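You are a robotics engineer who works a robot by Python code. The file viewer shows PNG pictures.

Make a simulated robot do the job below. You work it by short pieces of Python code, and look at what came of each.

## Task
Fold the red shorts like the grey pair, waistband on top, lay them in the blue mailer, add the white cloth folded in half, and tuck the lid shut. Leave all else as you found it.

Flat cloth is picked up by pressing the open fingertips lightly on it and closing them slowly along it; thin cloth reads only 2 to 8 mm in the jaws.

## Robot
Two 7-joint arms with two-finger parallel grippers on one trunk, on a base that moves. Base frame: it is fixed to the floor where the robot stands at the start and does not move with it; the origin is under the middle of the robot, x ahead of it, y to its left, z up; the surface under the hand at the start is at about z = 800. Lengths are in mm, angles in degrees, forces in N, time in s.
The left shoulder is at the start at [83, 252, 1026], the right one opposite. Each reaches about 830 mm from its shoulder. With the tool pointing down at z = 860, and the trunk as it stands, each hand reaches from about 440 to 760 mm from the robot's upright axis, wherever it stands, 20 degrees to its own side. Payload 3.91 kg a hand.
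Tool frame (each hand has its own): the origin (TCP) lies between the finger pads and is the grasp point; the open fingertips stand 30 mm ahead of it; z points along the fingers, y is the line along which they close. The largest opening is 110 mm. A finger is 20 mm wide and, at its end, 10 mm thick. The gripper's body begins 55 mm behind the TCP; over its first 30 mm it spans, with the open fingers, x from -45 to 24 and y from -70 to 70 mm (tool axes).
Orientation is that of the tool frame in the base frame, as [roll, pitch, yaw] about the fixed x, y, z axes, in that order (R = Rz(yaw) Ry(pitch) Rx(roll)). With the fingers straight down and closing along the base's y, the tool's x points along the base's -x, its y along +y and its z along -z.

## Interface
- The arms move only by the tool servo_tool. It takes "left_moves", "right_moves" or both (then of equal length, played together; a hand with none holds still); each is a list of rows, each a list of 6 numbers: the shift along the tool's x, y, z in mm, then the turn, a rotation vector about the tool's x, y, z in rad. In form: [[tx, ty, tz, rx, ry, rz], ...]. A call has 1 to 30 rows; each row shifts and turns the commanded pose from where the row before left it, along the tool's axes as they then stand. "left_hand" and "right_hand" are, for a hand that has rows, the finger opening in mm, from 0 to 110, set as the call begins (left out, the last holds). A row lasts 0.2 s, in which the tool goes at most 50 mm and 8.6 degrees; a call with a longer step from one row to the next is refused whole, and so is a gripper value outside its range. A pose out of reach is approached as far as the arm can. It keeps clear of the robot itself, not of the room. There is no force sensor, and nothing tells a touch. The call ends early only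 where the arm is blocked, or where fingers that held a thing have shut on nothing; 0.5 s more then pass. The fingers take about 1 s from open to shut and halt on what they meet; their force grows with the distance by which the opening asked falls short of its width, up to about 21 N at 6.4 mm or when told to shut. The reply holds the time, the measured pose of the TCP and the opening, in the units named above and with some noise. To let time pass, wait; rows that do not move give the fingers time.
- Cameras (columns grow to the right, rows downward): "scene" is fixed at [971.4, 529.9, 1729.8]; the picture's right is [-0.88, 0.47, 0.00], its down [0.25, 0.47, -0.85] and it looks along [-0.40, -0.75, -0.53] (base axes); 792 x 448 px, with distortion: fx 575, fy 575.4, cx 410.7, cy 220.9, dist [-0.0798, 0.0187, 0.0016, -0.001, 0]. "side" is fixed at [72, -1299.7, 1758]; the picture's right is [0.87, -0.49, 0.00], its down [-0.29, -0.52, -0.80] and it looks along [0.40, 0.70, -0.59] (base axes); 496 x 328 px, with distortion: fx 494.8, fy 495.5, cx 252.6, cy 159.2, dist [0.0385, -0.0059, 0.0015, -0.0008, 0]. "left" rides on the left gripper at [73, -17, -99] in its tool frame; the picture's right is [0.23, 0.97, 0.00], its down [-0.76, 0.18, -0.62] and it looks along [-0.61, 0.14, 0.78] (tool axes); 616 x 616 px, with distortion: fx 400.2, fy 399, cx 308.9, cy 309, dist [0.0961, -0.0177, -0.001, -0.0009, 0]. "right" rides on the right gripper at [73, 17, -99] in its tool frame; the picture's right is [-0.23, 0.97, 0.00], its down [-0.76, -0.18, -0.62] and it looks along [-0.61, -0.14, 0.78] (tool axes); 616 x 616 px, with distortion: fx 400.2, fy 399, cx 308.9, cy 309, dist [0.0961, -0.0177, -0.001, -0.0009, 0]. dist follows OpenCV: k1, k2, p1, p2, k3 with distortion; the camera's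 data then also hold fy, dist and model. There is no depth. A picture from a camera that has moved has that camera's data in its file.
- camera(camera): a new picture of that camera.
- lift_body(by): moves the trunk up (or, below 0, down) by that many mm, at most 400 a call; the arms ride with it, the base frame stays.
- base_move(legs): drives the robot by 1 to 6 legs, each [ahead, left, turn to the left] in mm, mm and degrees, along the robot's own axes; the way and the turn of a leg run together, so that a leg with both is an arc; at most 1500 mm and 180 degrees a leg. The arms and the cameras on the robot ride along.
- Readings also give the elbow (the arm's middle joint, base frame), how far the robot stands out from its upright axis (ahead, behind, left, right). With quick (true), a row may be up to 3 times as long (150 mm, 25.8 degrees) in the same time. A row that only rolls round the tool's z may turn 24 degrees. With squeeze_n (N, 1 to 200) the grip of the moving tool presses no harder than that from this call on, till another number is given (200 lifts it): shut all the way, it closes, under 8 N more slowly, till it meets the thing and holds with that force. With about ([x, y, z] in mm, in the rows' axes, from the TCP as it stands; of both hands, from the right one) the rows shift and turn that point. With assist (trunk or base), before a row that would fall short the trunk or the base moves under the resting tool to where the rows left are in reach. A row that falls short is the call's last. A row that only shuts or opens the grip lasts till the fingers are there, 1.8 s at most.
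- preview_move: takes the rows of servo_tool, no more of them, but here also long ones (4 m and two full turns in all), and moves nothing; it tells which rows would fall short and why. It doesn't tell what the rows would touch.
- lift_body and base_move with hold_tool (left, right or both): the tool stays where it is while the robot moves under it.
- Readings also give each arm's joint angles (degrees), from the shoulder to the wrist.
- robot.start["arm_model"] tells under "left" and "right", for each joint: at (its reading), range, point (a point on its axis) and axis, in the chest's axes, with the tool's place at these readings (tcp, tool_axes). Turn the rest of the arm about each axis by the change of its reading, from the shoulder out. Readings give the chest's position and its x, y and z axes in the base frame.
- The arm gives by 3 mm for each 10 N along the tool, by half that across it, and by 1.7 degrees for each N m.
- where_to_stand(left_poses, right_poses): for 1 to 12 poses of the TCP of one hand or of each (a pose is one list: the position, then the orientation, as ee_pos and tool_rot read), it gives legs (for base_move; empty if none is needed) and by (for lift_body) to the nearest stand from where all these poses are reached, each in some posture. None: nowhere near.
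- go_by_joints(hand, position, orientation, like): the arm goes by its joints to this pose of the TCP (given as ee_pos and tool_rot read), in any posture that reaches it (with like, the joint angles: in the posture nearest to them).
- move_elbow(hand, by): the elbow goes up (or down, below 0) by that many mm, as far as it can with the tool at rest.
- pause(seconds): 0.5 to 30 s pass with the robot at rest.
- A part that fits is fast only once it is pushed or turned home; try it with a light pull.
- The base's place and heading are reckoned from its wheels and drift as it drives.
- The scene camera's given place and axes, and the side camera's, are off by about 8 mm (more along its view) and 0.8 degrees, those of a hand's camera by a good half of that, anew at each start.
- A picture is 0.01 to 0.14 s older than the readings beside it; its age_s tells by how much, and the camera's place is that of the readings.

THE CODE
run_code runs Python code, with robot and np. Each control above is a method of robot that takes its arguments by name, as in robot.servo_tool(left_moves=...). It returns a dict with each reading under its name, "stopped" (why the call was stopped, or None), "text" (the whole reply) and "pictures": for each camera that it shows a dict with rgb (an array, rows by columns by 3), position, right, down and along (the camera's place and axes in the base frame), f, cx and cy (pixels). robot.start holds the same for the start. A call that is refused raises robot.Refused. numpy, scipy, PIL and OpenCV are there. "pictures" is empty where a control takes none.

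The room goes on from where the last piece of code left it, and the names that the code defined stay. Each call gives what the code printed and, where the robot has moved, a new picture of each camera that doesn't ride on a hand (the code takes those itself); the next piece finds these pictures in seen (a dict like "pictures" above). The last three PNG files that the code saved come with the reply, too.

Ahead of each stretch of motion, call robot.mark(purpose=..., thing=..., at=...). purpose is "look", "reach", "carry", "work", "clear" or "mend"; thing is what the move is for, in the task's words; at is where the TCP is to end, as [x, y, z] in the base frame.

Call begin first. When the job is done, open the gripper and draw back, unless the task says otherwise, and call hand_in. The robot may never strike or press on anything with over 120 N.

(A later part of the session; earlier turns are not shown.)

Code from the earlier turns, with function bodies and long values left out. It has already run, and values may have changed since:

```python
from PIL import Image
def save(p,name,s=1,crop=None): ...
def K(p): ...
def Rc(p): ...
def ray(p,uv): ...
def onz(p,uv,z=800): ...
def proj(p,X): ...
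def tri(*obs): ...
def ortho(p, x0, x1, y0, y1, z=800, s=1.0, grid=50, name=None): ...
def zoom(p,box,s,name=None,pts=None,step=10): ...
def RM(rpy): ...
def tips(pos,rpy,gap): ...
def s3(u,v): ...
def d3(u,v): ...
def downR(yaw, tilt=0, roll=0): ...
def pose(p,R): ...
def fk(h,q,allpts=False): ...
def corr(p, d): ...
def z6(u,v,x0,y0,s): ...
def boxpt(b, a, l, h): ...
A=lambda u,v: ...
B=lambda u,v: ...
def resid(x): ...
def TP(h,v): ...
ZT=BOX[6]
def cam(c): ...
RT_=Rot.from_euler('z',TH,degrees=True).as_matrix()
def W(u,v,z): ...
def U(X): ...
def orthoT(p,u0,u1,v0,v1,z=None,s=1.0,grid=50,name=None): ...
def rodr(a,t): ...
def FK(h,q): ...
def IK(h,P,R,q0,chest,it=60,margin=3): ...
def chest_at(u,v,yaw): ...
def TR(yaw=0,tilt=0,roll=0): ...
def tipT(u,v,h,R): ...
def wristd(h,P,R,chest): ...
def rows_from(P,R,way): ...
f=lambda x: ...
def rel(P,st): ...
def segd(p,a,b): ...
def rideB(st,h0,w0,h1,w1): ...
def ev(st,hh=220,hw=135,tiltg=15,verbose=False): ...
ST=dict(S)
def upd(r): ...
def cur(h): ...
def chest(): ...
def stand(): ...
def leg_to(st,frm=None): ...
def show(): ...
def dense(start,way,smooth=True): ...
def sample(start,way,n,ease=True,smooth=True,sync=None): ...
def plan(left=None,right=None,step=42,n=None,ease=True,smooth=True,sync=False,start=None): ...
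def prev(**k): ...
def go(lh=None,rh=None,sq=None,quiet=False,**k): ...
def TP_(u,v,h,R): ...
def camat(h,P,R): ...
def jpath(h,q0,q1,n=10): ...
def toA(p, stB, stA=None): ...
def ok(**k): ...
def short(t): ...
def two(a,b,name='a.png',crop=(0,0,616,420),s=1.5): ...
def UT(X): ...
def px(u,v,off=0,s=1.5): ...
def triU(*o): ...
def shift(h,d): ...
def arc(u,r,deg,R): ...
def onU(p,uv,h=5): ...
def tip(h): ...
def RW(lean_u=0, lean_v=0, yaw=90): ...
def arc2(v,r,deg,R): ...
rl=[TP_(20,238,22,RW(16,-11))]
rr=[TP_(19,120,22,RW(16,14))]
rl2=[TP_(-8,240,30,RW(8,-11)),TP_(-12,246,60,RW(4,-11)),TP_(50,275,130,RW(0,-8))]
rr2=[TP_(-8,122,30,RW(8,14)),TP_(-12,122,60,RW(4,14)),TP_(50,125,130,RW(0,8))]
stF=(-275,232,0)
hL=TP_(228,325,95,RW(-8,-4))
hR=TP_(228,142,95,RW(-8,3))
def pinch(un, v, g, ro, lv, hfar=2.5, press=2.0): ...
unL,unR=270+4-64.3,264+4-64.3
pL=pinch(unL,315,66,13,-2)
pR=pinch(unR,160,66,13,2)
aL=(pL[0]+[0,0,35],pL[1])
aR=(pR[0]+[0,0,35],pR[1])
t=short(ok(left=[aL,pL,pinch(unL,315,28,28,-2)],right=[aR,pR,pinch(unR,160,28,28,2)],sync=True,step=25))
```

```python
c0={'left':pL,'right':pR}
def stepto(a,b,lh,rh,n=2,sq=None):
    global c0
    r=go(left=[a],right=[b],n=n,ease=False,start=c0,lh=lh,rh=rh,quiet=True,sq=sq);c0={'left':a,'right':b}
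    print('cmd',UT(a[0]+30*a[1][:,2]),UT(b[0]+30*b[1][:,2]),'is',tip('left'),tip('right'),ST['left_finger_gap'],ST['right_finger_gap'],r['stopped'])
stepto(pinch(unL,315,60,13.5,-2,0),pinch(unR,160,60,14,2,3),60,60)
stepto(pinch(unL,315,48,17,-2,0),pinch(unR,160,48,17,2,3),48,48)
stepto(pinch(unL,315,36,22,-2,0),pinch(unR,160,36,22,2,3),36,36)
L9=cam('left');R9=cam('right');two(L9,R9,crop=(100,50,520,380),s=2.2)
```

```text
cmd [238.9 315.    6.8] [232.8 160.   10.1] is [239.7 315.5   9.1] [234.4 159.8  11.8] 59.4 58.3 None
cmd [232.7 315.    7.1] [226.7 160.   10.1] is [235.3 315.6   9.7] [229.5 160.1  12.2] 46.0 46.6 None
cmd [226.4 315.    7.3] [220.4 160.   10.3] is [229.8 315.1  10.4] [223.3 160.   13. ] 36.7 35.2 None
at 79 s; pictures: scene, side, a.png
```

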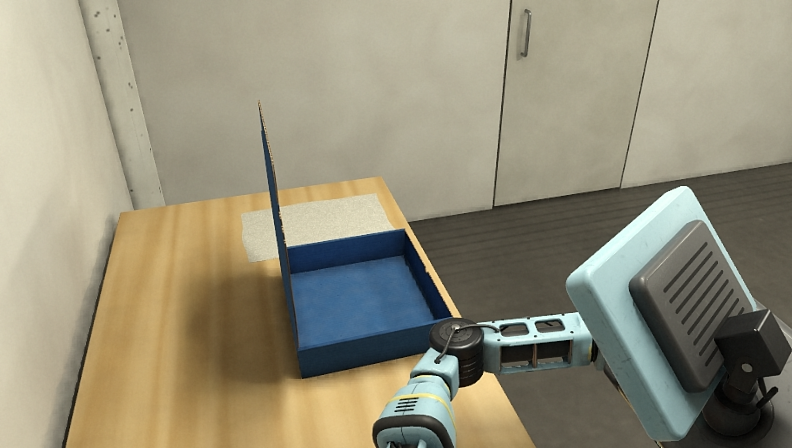

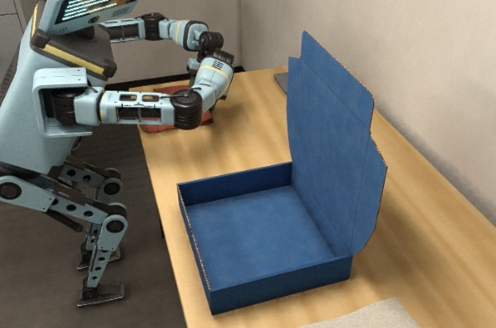

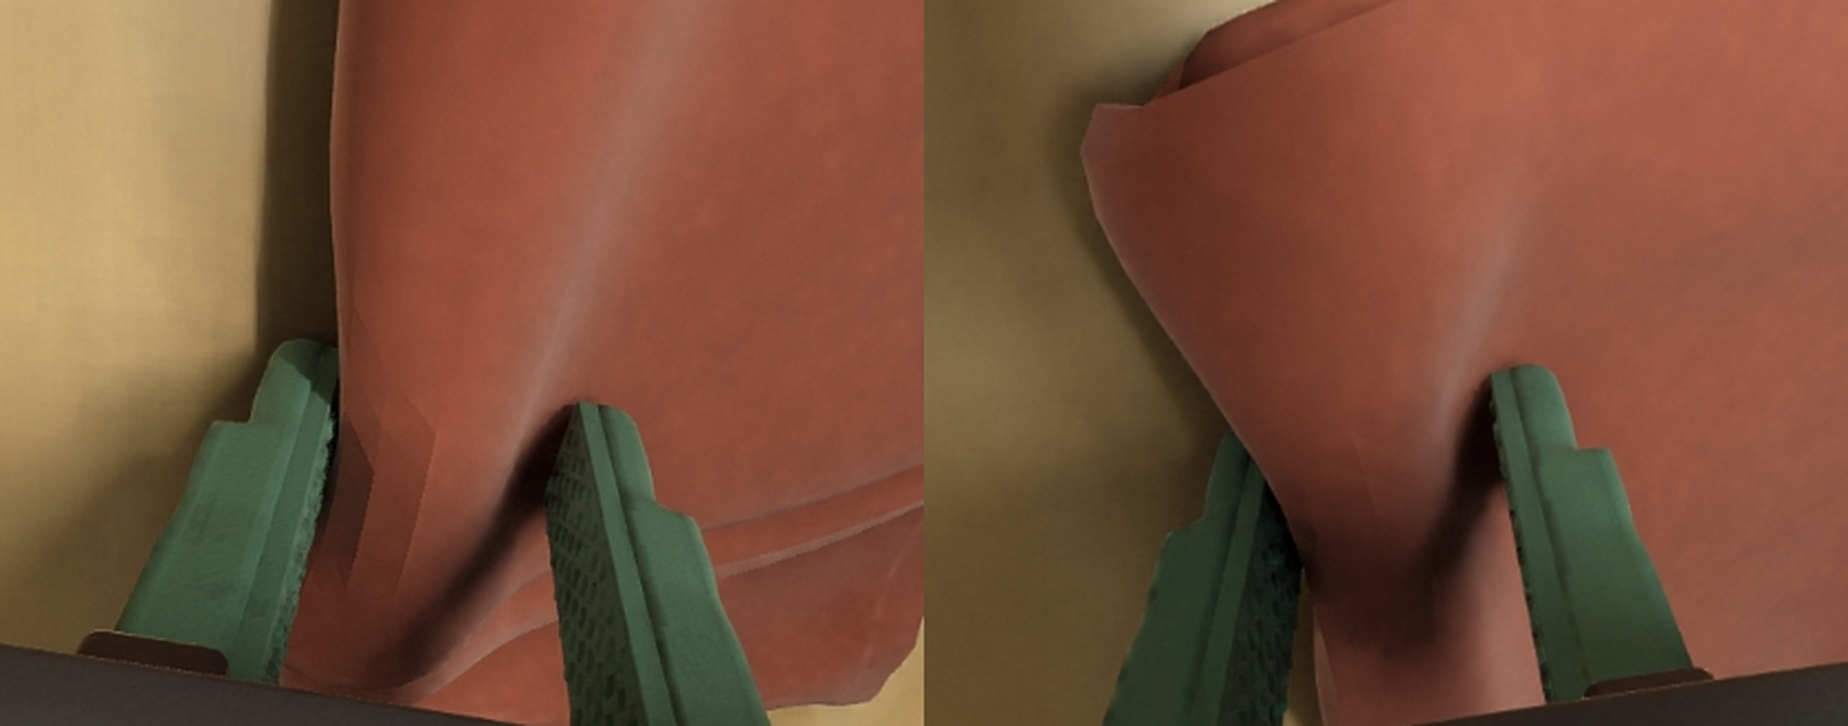

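```python
stepto(pinch(unL,315,26,27,-2,0,1),pinch(unR,160,26,27,2,3,1),26,26)
stepto(pinch(unL+2,315,20,29,-2,0,0),pinch(unR+2,160,20,29,2,3,0),0,0,n=3)
L9=cam('left');R9=cam('right');two(L9,R9,crop=(100,50,520,380),s=2.2)
```

```text
cmd [221.3 315.    8. ] [215.3 160.   11. ] is [223.5 315.   10.3] [217.1 160.4  12.9] 25.1 25.7 None
cmd [220.4 315.    8.1] [214.4 160.   11.1] is [220.4 314.7  10.5] [214.3 160.4  13.4] 9.2 15.4 None
at 80 s; pictures: scene, side, a.png
```

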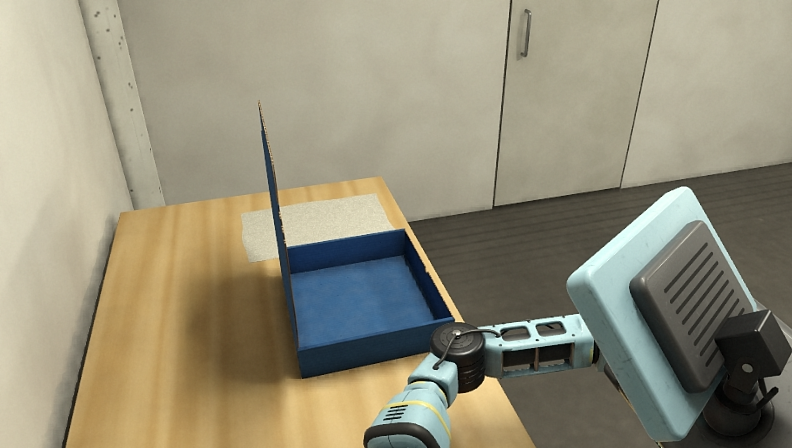

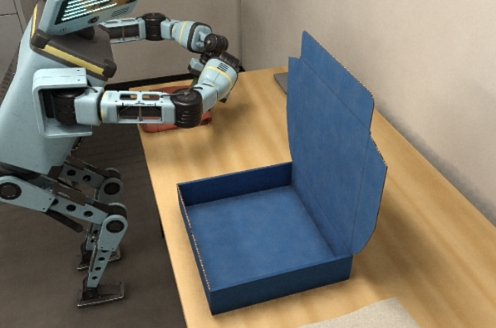

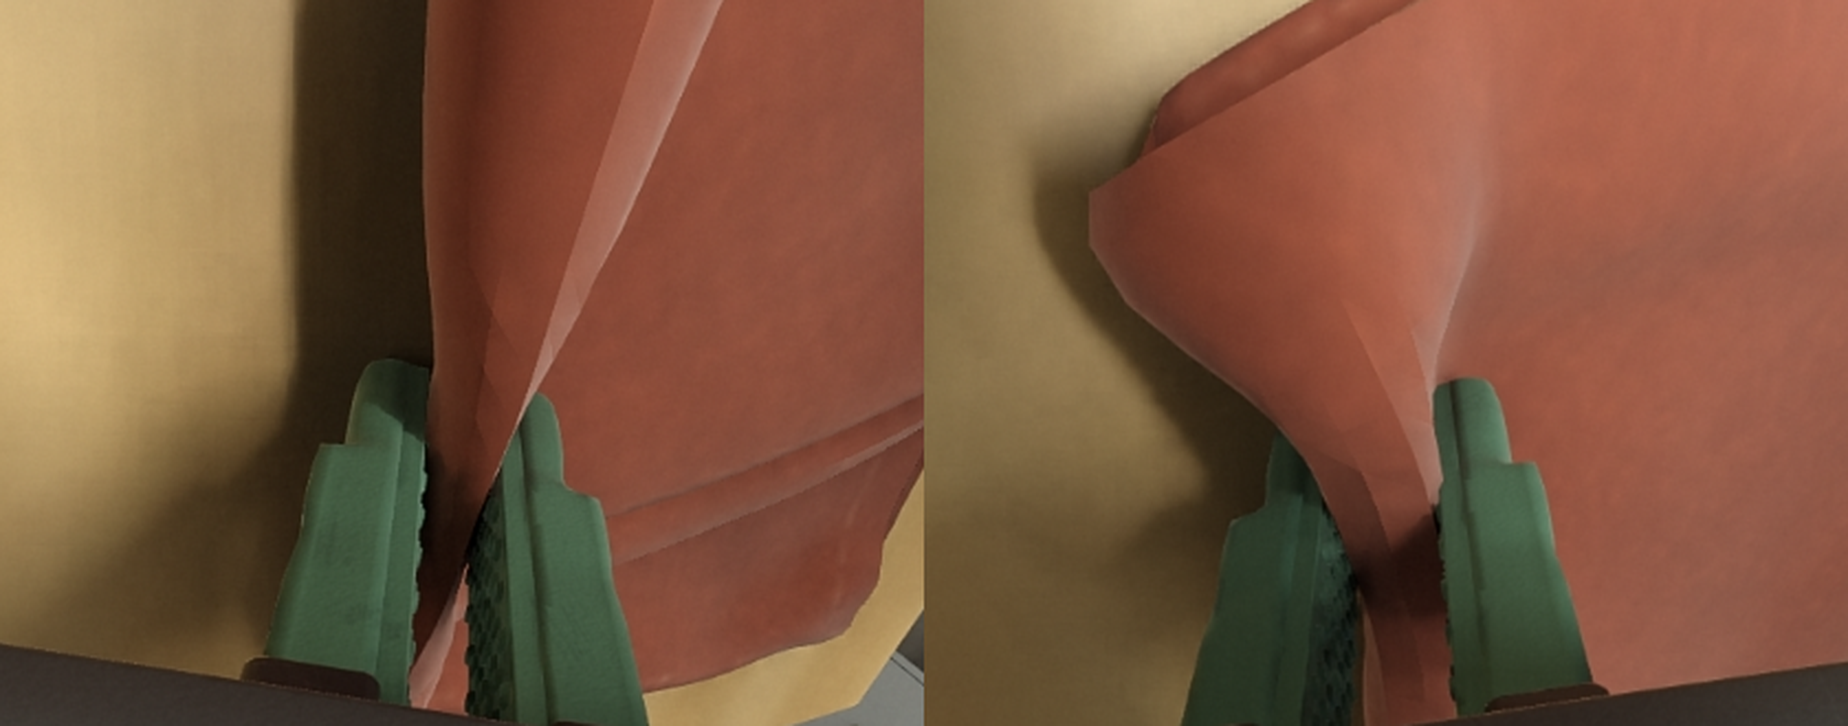

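```python
r=upd(robot.camera(camera='left'));print(ST['left_finger_gap'],ST['right_finger_gap'])
L9=cam('left');R9=cam('right');save(L9,'a.png',2.5,(0,0,616,420))
a=orthoT(L9,20,300,220,460,s=3,grid=20,z=ZT+12);b=orthoT(R9,20,300,60,300,s=3,grid=20,z=ZT+12)
Image.fromarray(np.hstack([a,b])).save('b.png')
save(cam('side'),'c.png',8,(130,70,250,150))
```

```text
9.2 15.4
at 81 s; pictures: a.png, b.png, c.png
```

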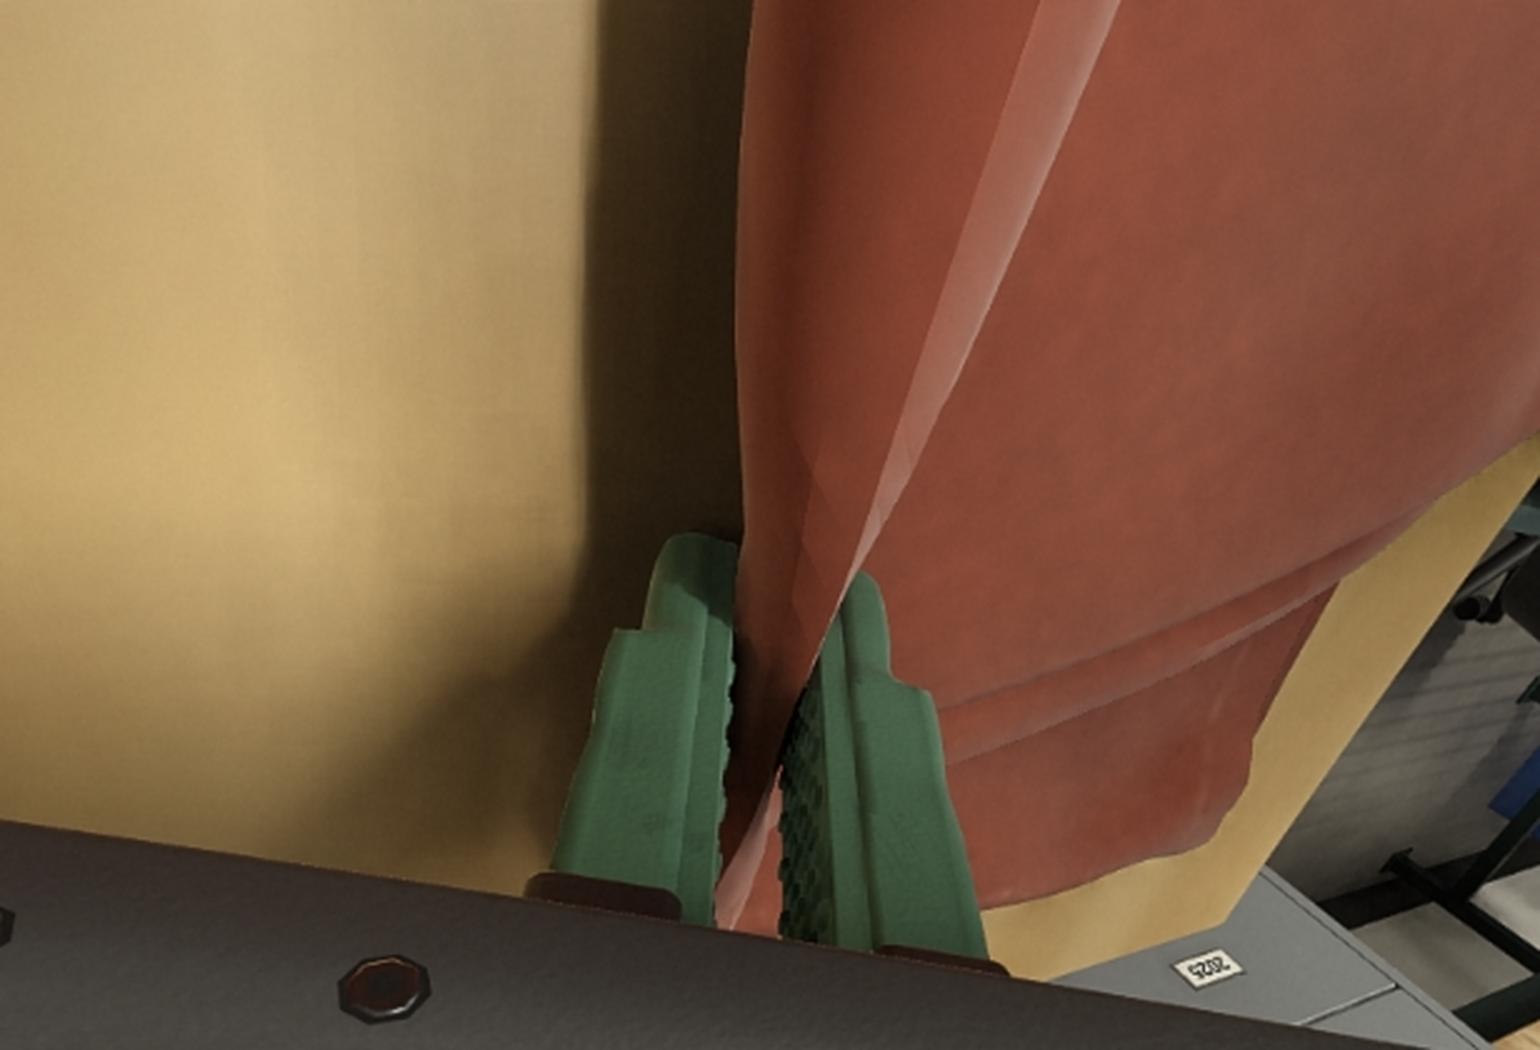

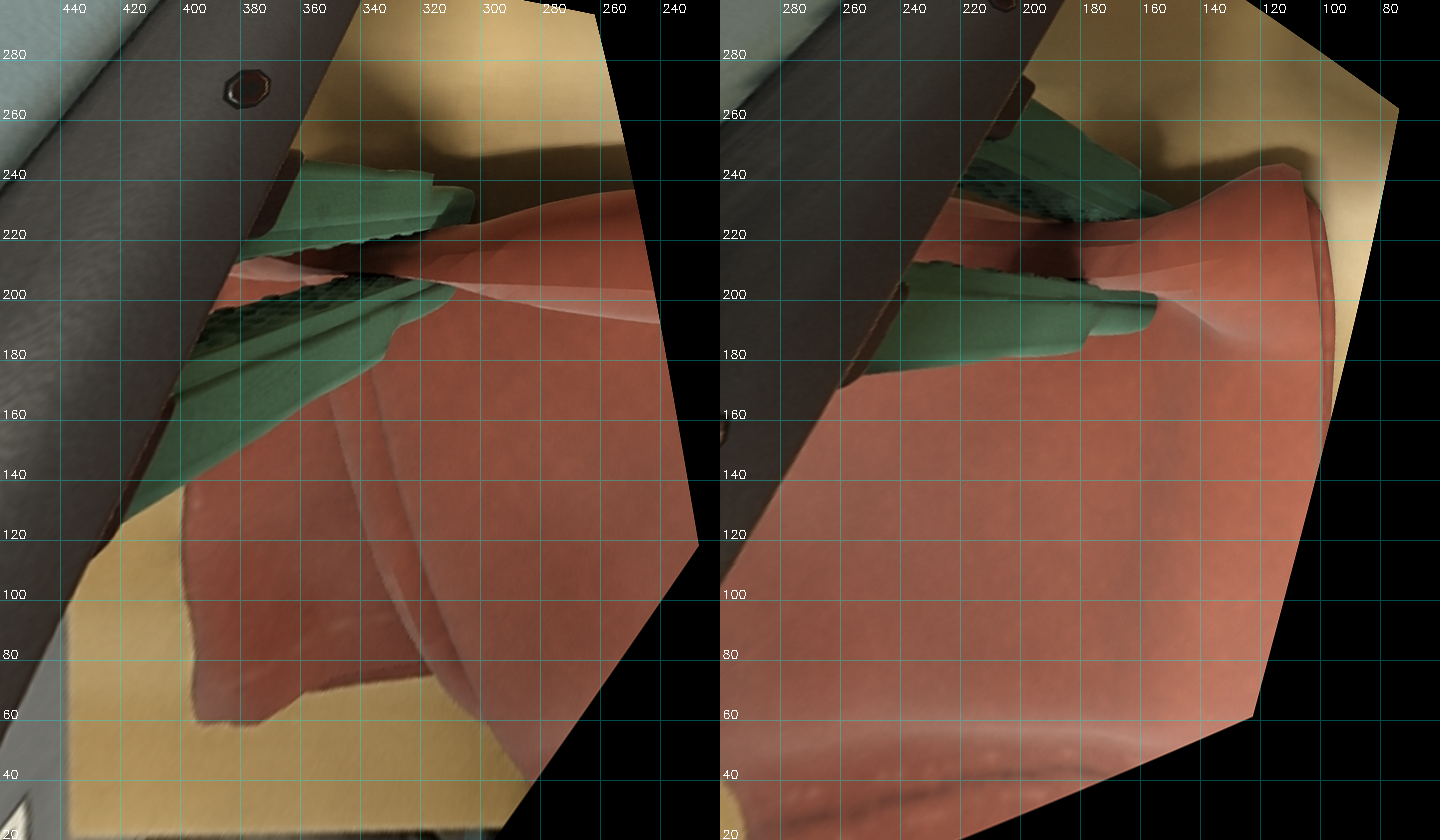

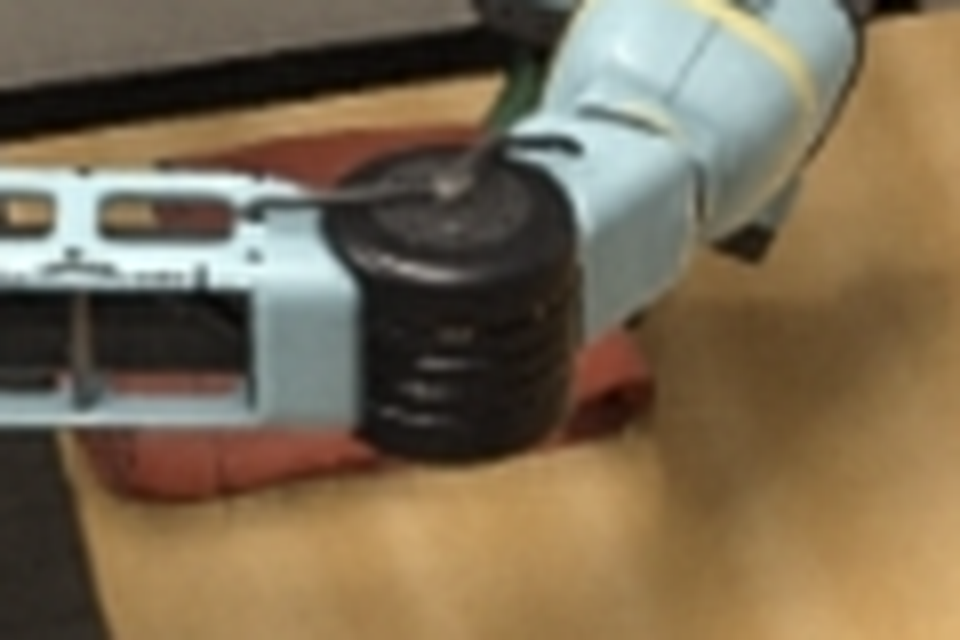

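```python
def stepL(a,lh,n=2):
    r=go(left=[a],n=n,ease=False,start={'left':c0['left']},lh=lh,quiet=True);c0['left']=a
    print('cmd',UT(a[0]+30*a[1][:,2]),'is',tip('left'),ST['left_finger_gap'],ST['right_finger_gap'],r['stopped'])
def pinchF(uf,v,g,ro,lv,hfar,press): return pinch(uf-g*np.cos(np.radians(ro)),v,g,ro,lv,hfar,press)
robot.mark(purpose='mend',thing='folded red shorts, grip all layers',at=[float(x) for x in tipT(192,315,10,RW(-20,-2))])
stepL(pinchF(228,315,46,29,-2,0,-1),46,n=2)
stepL(pinchF(227,315,46,12,-2,0,2.5),46,n=3)
L9=cam('left');save(L9,'b.png',2,(100,50,560,400))
un=227-45
stepL(pinch(un,315,36,15,-2,0,2.5),36)
stepL(pinch(un,315,26,20,-2,0,2),26)
stepL(pinch(un+1,315,20,24,-2,0,1),0,n=3)
L9=cam('left');R9=cam('right');two(L9,R9)
```

```text
cmd [207.9 315.   15.4] is [208.3 315.   16.4] 46.0 15.2 None
cmd [204.5 315.    3.9] is [204.4 315.    6.9] 45.8 15.2 None
cmd [199.4 315.    4.1] is [202.4 315.3   7.4] 37.2 15.2 None
cmd [194.2 315.    4.8] is [196.1 314.6   7.8] 24.4 15.2 None
cmd [192.1 315.    5.9] is [192.4 314.6   8.6] 11.0 15.2 None
at 85 s; pictures: scene, side, b.png, a.png
```

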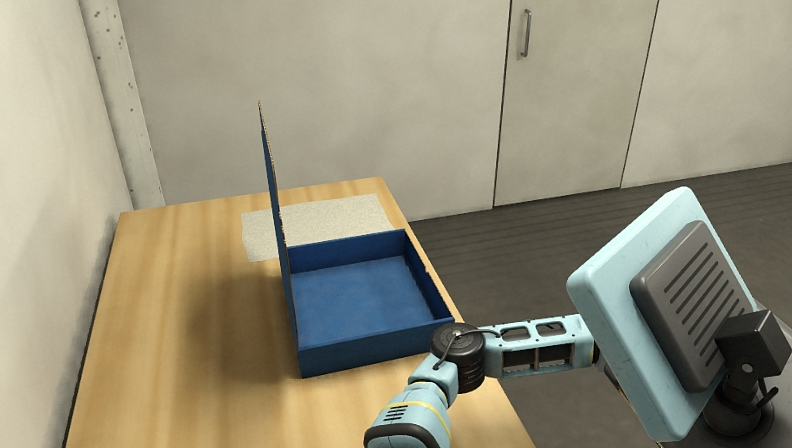

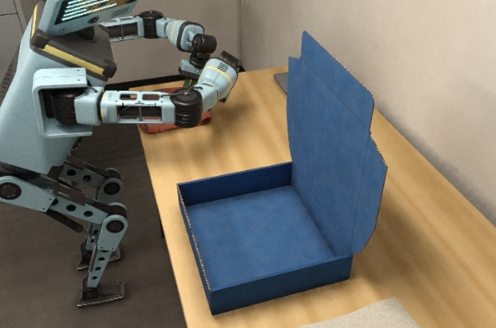

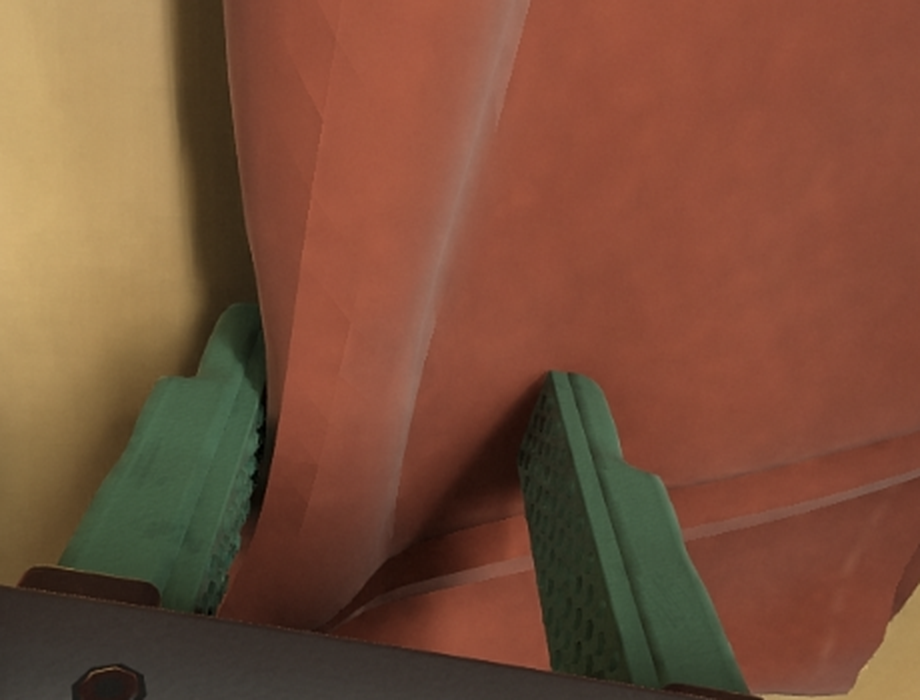

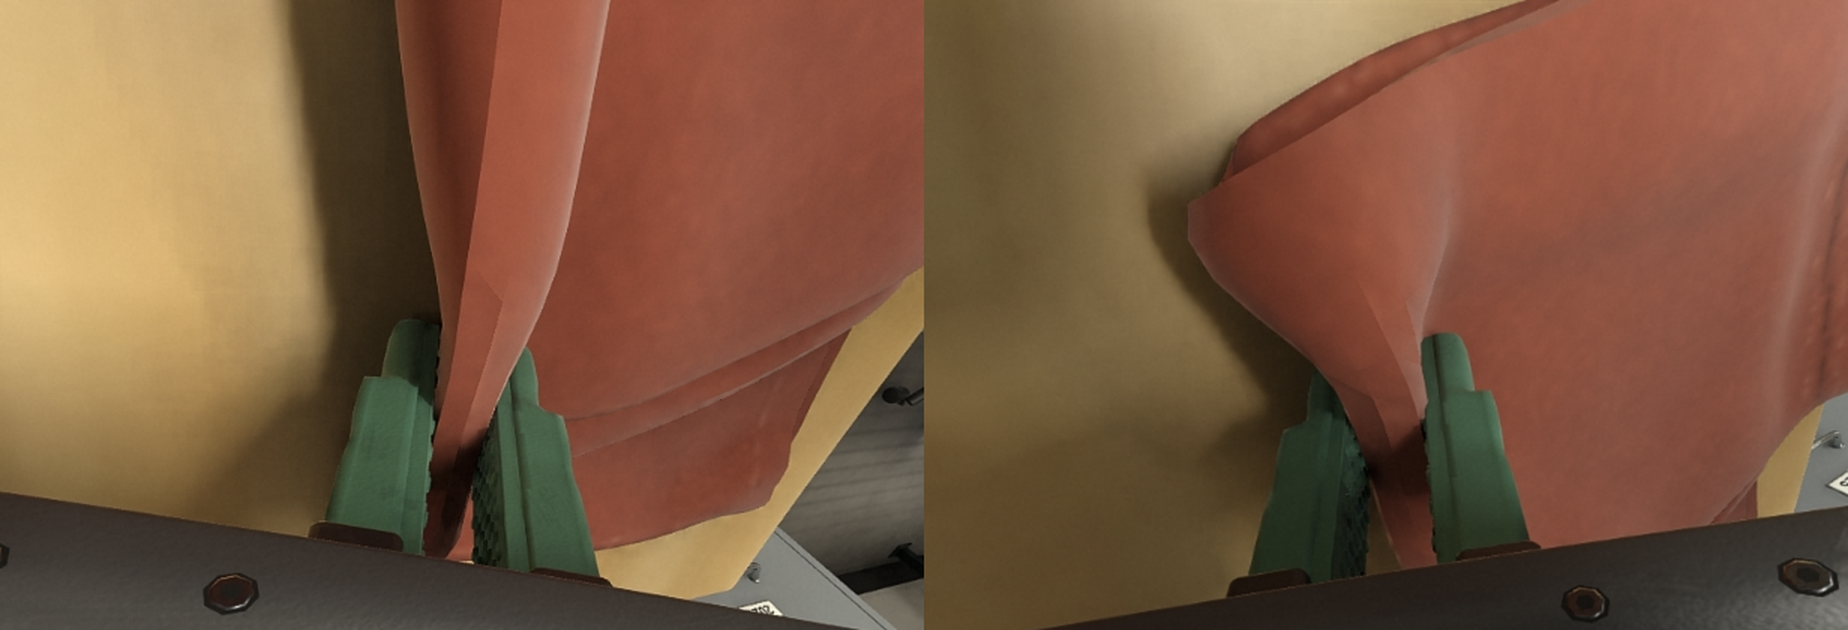

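```python
wl=[TP_(182,315,70,RW(-22,-2)),TP_(180,315,180,RW(-18,-2)),TP_(205,315,322,RW(-15,-2))];wr=[TP_(198,160,80,RW(-25,2)),TP_(186,160,197,RW(-18,2)),TP_(205,160,342,RW(-15,2))]
t=short(ok(left=wl,right=wr,sync=True,step=30));print(t)
if t=='OK':
    robot.mark(purpose='carry',thing='folded red shorts',at=[float(x) for x in W(300,-502,ZT+50)])
    go(left=wl,right=wr,sync=True,step=30,start=c0)
    L9=cam('left');R9=cam('right');two(L9,R9)
    save(cam('side'),'b.png',5,(110,0,310,160))
```

```text
OK
left tip(u,v,h) [204.5 314.5 322.7] z [-0.26 -0.04 -0.97] y [-0.97  0.01  0.26] gap 10.3 q [161.2, 14.7, -94.4, 65.2, -44.3, 115.3, -30.0] elbow [  74.  539. 1217.]
right tip(u,v,h) [206.5 159.4 342.1] z [-0.26  0.04 -0.96] y [-0.97 -0.    0.26] gap 14.1 q [166.5, 10.5, -102.7, 58.8, 142.1, -115.2, -35.0] elbow [  59.  -52. 1239.]
stand [-277.5  230.2   -0.1] chest z 1033.3 stopped None t 88.0
at 89 s; pictures: scene, side, a.png, b.png
```

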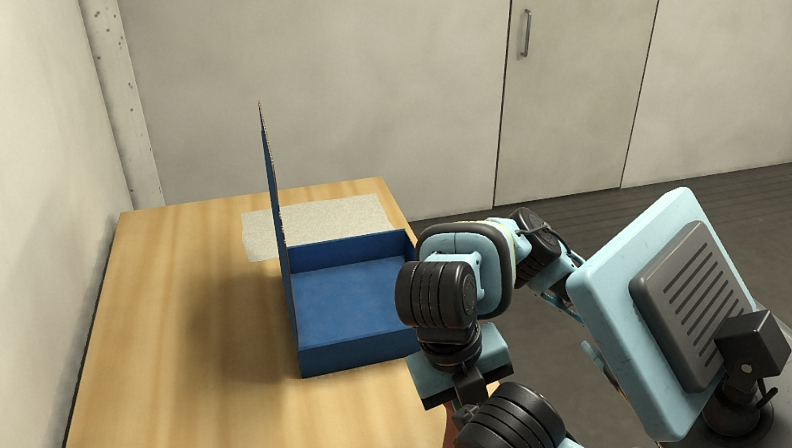

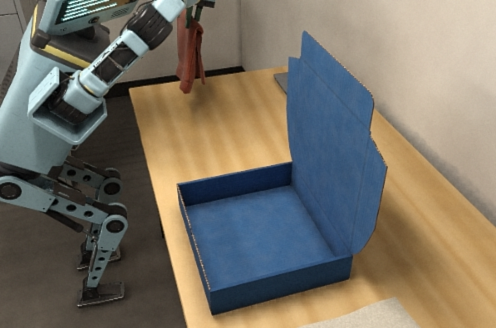

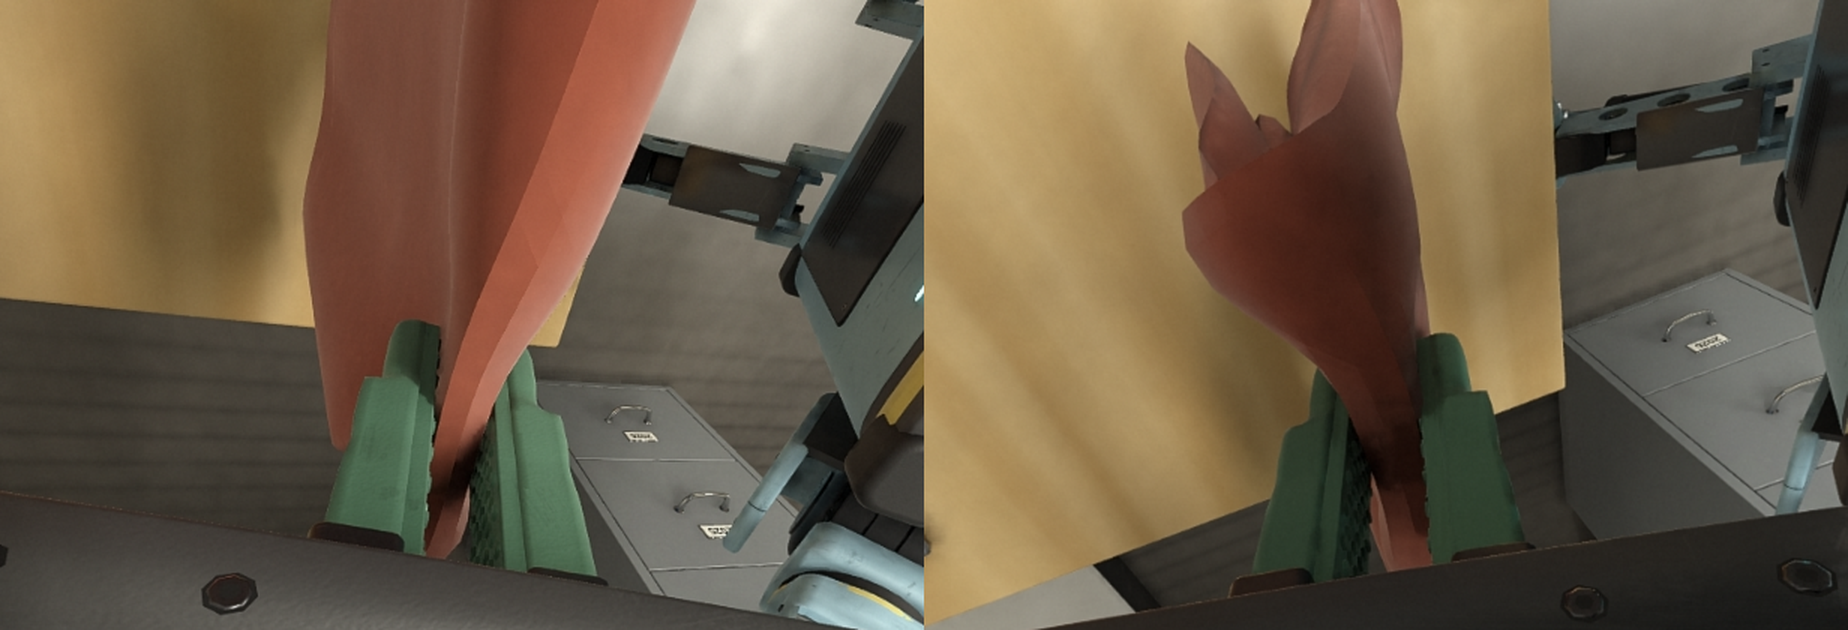

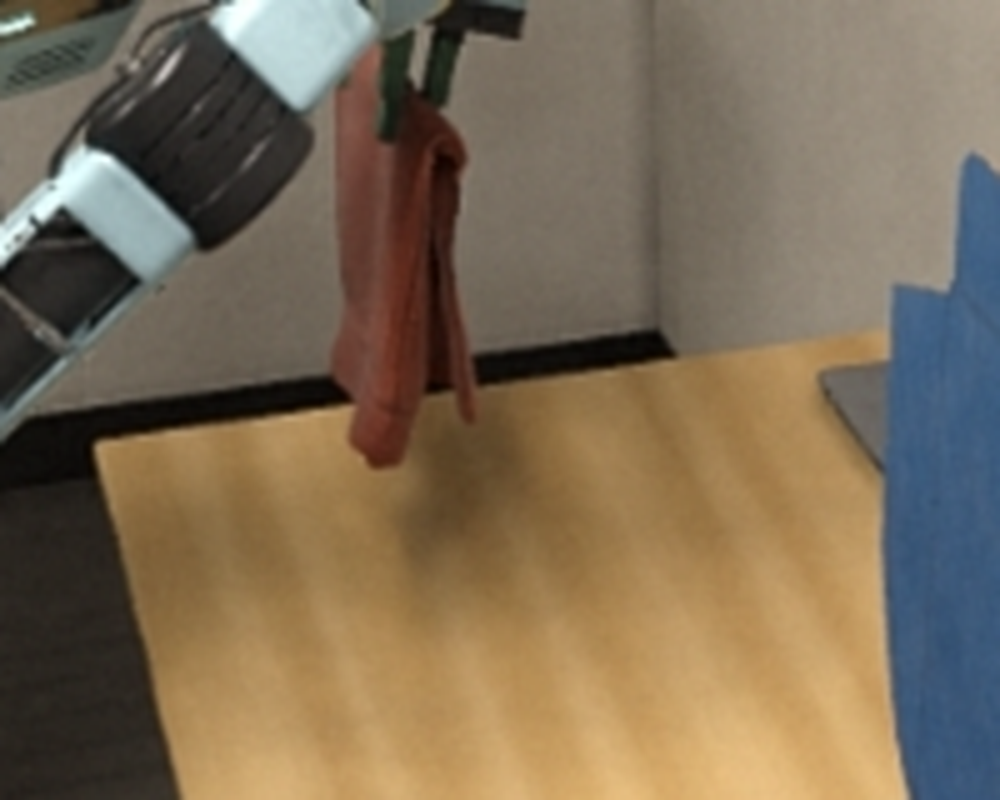

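```python
sdn=cam('side')
def onv(p,uv,v):
    d=RT_.T@ray(p,uv);o=U(p['position']);return (o+d*(v-o[1])/d[1]-[0,0,ZT]).round()
hb=onv(sdn,(185.5,93),100);print('waist end',hb,'leg end',onv(sdn,(204,84),110))
if hb[2]>98:
    stG=(-325,-518,0)
    r=upd(robot.base_move(legs=[leg_to(stG)]));show()
    L9=cam('left');R9=cam('right');two(L9,R9)
    sdn=cam('side');scn=cam('scene');save(sdn,'b.png',3,(100,40,400,328));save(scn,'c.png',3,(220,80,600,400))
```

```text
waist end [164. 100. 134.] leg end [232. 110. 152.]
left tip(u,v,h) [ 160.5 -409.4  322.5] z [-0.26 -0.04 -0.97] y [-0.97  0.    0.26] gap 10.3 q [161.1, 14.7, -94.4, 65.3, -44.3, 115.2, -30.0] elbow [  29. -184. 1217.]
right tip(u,v,h) [ 162.1 -564.7  342. ] z [-0.26  0.04 -0.96] y [-0.97 -0.    0.26] gap 14.1 q [166.5, 10.7, -102.6, 59.1, 142.1, -115.2, -34.8] elbow [  15. -777. 1239.]
stand [-321.8 -491.3   -0.1] chest z 1033.4 stopped None t 96.5
at 97 s; pictures: scene, side, a.png, b.png, c.png
```

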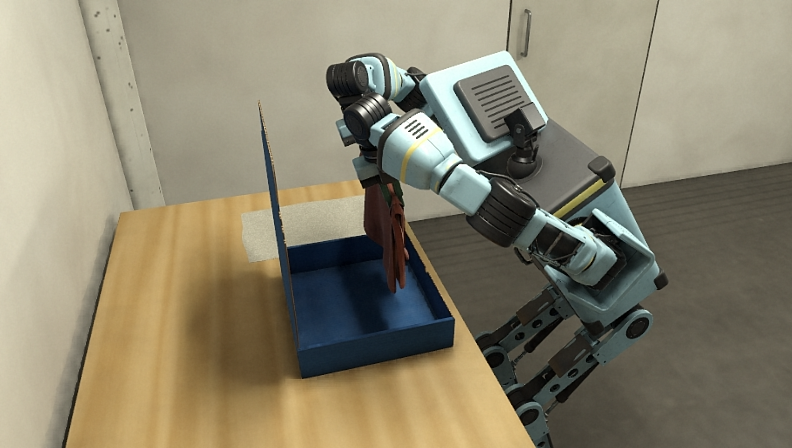

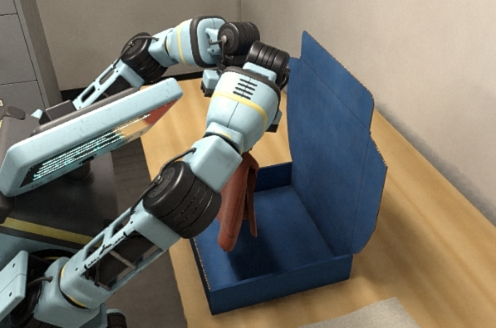

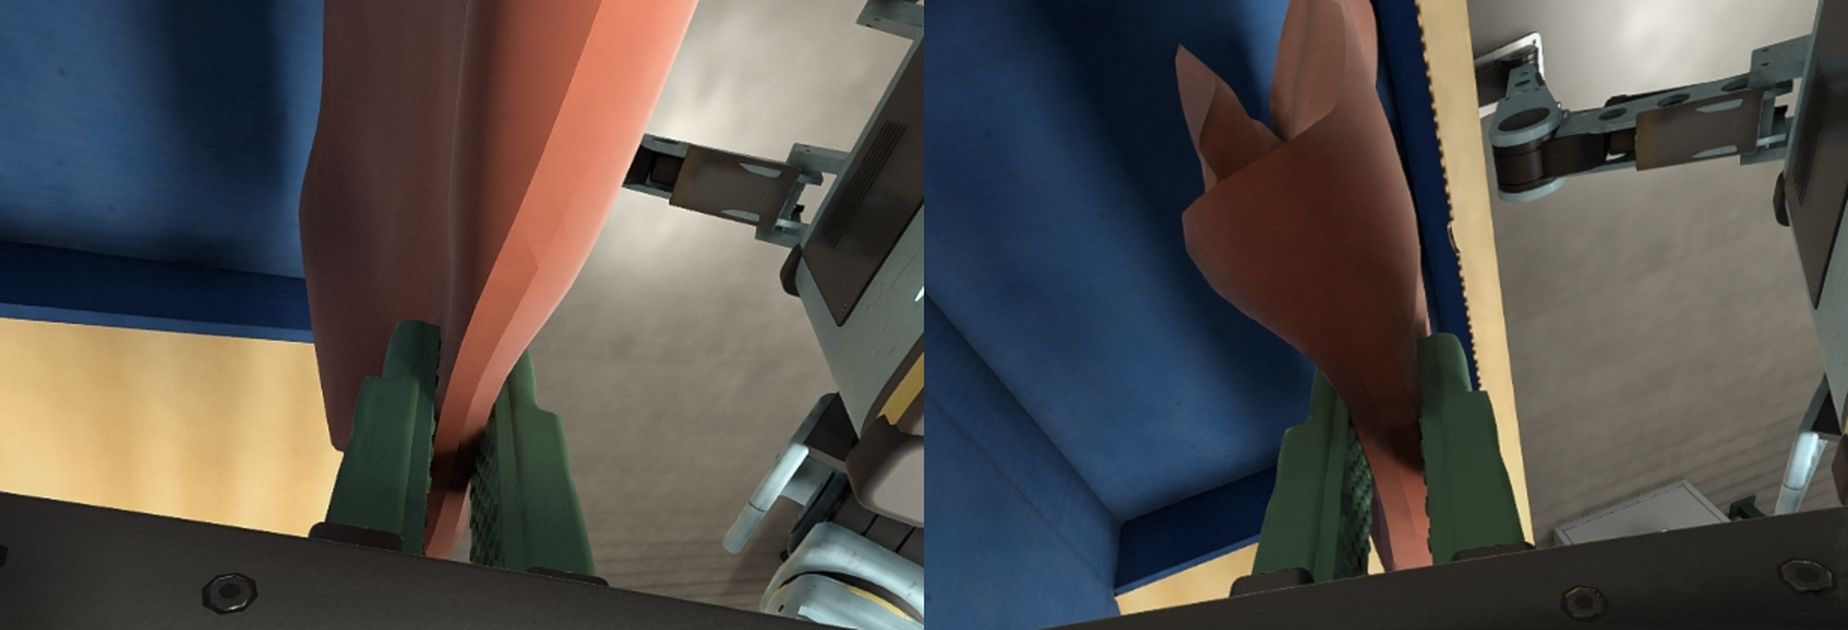

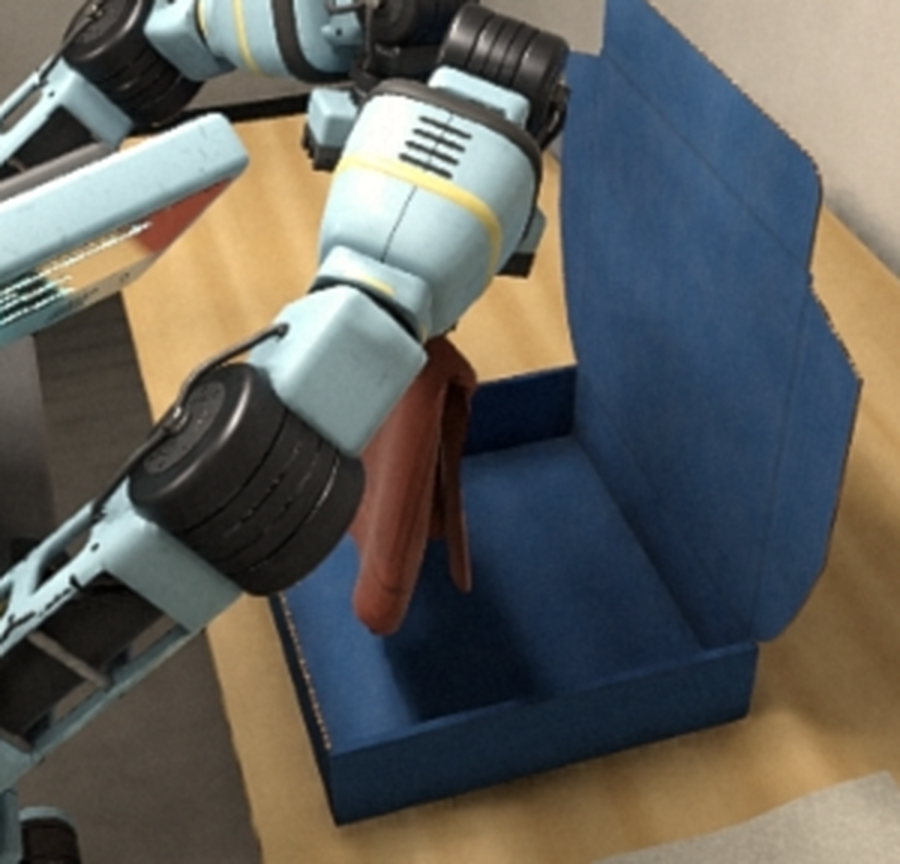

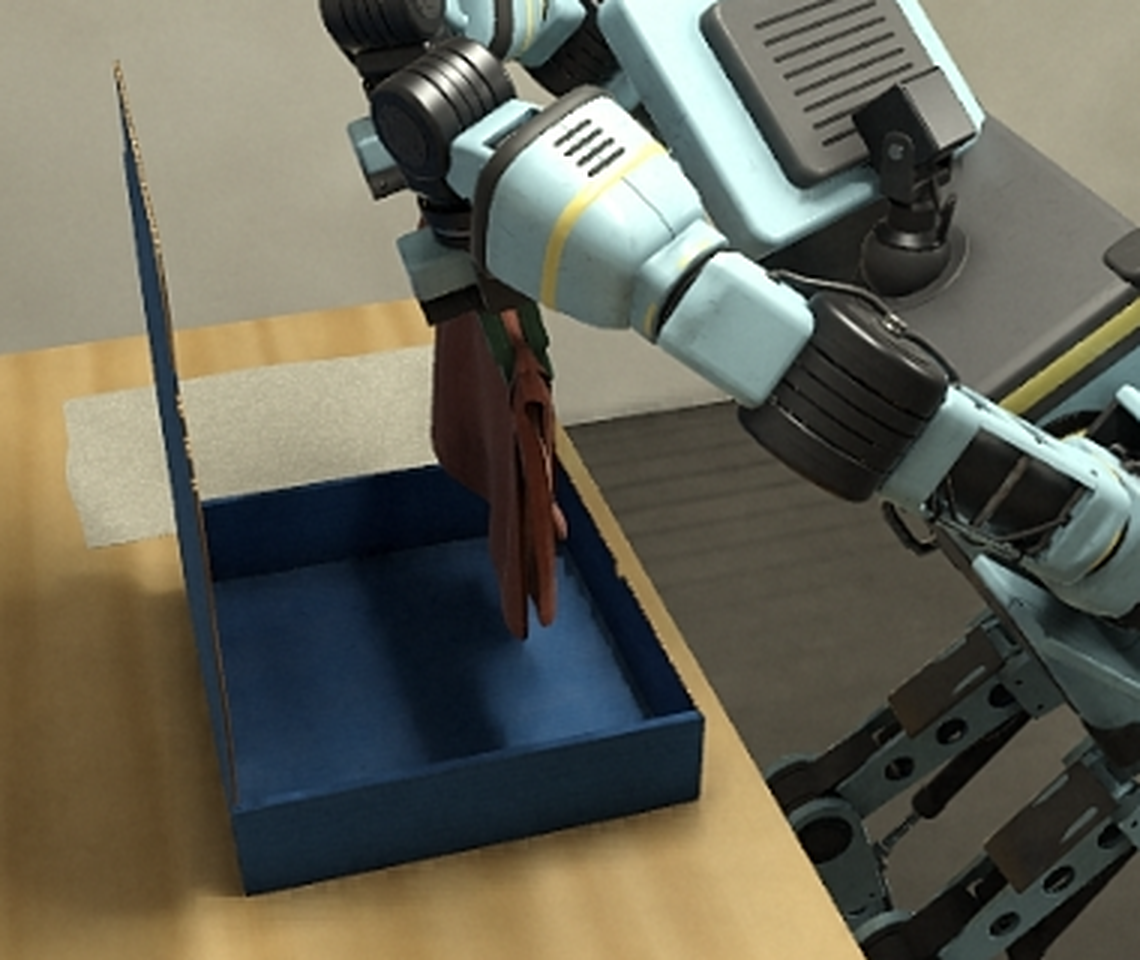

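```python
HB=82.75
print('left wall top outer',onU(L9,px(0,317),HB),onU(L9,px(312,342),HB),'inner',onU(L9,px(0,306),HB),onU(L9,px(311,331),HB),'floor',onU(L9,px(0,241),6),onU(L9,px(303,278),6))
print('front wall top',onU(R9,px(1419,3,924),HB),onU(R9,px(1474,350,924),HB),'notch ends',onU(R9,px(1450,222,924),HB),onU(R9,px(1456,255,924),HB))
print('back-left floor',onU(R9,px(1121,521,924),6),'back floor',onU(R9,px(926,292,924),6),'back-left top',onU(R9,px(1116,596,924),HB),'hinge',onU(R9,px(926,385,924),HB))
vs=-632
print('waist end',onv(sdn,(100+380/3-.5,40+633/3-.5),vs),'leg end',onv(sdn,(100+466/3-.5,40+592/3-.5),vs+8))
print('left leg corners',onv(scn,(220+523/3-.5,80+639/3-.5),-338),onv(scn,(220+546/3-.5,80+626/3-.5),-325))
print('waist R',triU((sdn,(100+380/3-.5,40+628/3-.5)),(scn,(220+562/3-.5,80+535/3-.5))),'leg in',triU((sdn,(100+466/3-.5,40+592/3-.5)),(R9,px(1180,45,924))))
```

```text
left wall top outer [ 327.  -287.7   82.7] [ 167.7 -291.    82.7] inner [ 325.8 -294.1   82.7] [ 168.8 -298.6   82.7] floor [ 342.8 -298.5    6. ] [ 169.1 -301.8    6. ]
front wall top [  60.3 -612.3   82.7] [  57.  -402.3   82.8] notch ends [  60.7 -500.7   82.7] [  59.9 -478.3   82.7]
back-left floor [ 390.6 -304.1    6. ] back floor [ 398.9 -532.9    6. ] back-left top [ 396.4 -288.6   82.7] hinge [ 397.6 -503.2   82.7]
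waist end [ 108. -632.  126.] leg end [ 179. -624.  140.]
left leg corners [ 180. -338.  162.] [ 167. -325.  180.]
waist R (array([ 101.5, -574.6,   74.7]), array([19.5, 19.5])) leg in (array([ 180.8, -627.1,  142.4]), array([3.1, 3.1]))
at 97 s; pictures: none, as the robot has not moved
```

```python
vL,vR=-423,-578
def pair(u,h,ro,du=0,dh=-20): return TP_(u+du,vL,h+dh,RW(ro,-2)),TP_(u,vR,h,RW(ro,2))
seq=[pair(142,288,-15),pair(112,240,-17),pair(98,208,-18),pair(120,182,-20,-2,-19),pair(165,148,-20,-6,-16)]
wl=[a for a,b in seq];wr=[b for a,b in seq]
t=short(ok(left=wl,right=wr,sync=True,step=24));print(t)
if t=='OK':
    robot.mark(purpose='carry',thing='folded red shorts, into the blue mailer',at=[float(x) for x in W(300,-500,ZT+54)])
    go(left=wl,right=wr,sync=True,step=24)
    L9=cam('left');R9=cam('right');two(L9,R9)
    sdn=cam('side');scn=cam('scene');save(sdn,'b.png',4,(150,120,380,328));save(scn,'c.png',4,(260,170,500,390))
```

```text
OK
left tip(u,v,h) [ 158.4 -422.9  132. ] z [-0.34 -0.03 -0.94] y [-0.94 -0.    0.34] gap 10.3 q [145.7, 19.6, -101.4, 84.6, -51.1, 95.5, -26.4] elbow [  67. -155. 1134.]
right tip(u,v,h) [ 164.8 -578.   148.2] z [-0.34  0.03 -0.94] y [-0.94  0.    0.34] gap 14.1 q [147.2, 21.3, -101.4, 83.6, 129.4, -98.0, -28.3] elbow [  62. -837. 1141.]
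stand [-321.8 -491.1   -0.1] chest z 1033.7 stopped None t 100.7
at 101 s; pictures: scene, side, a.png, b.png, c.png
```

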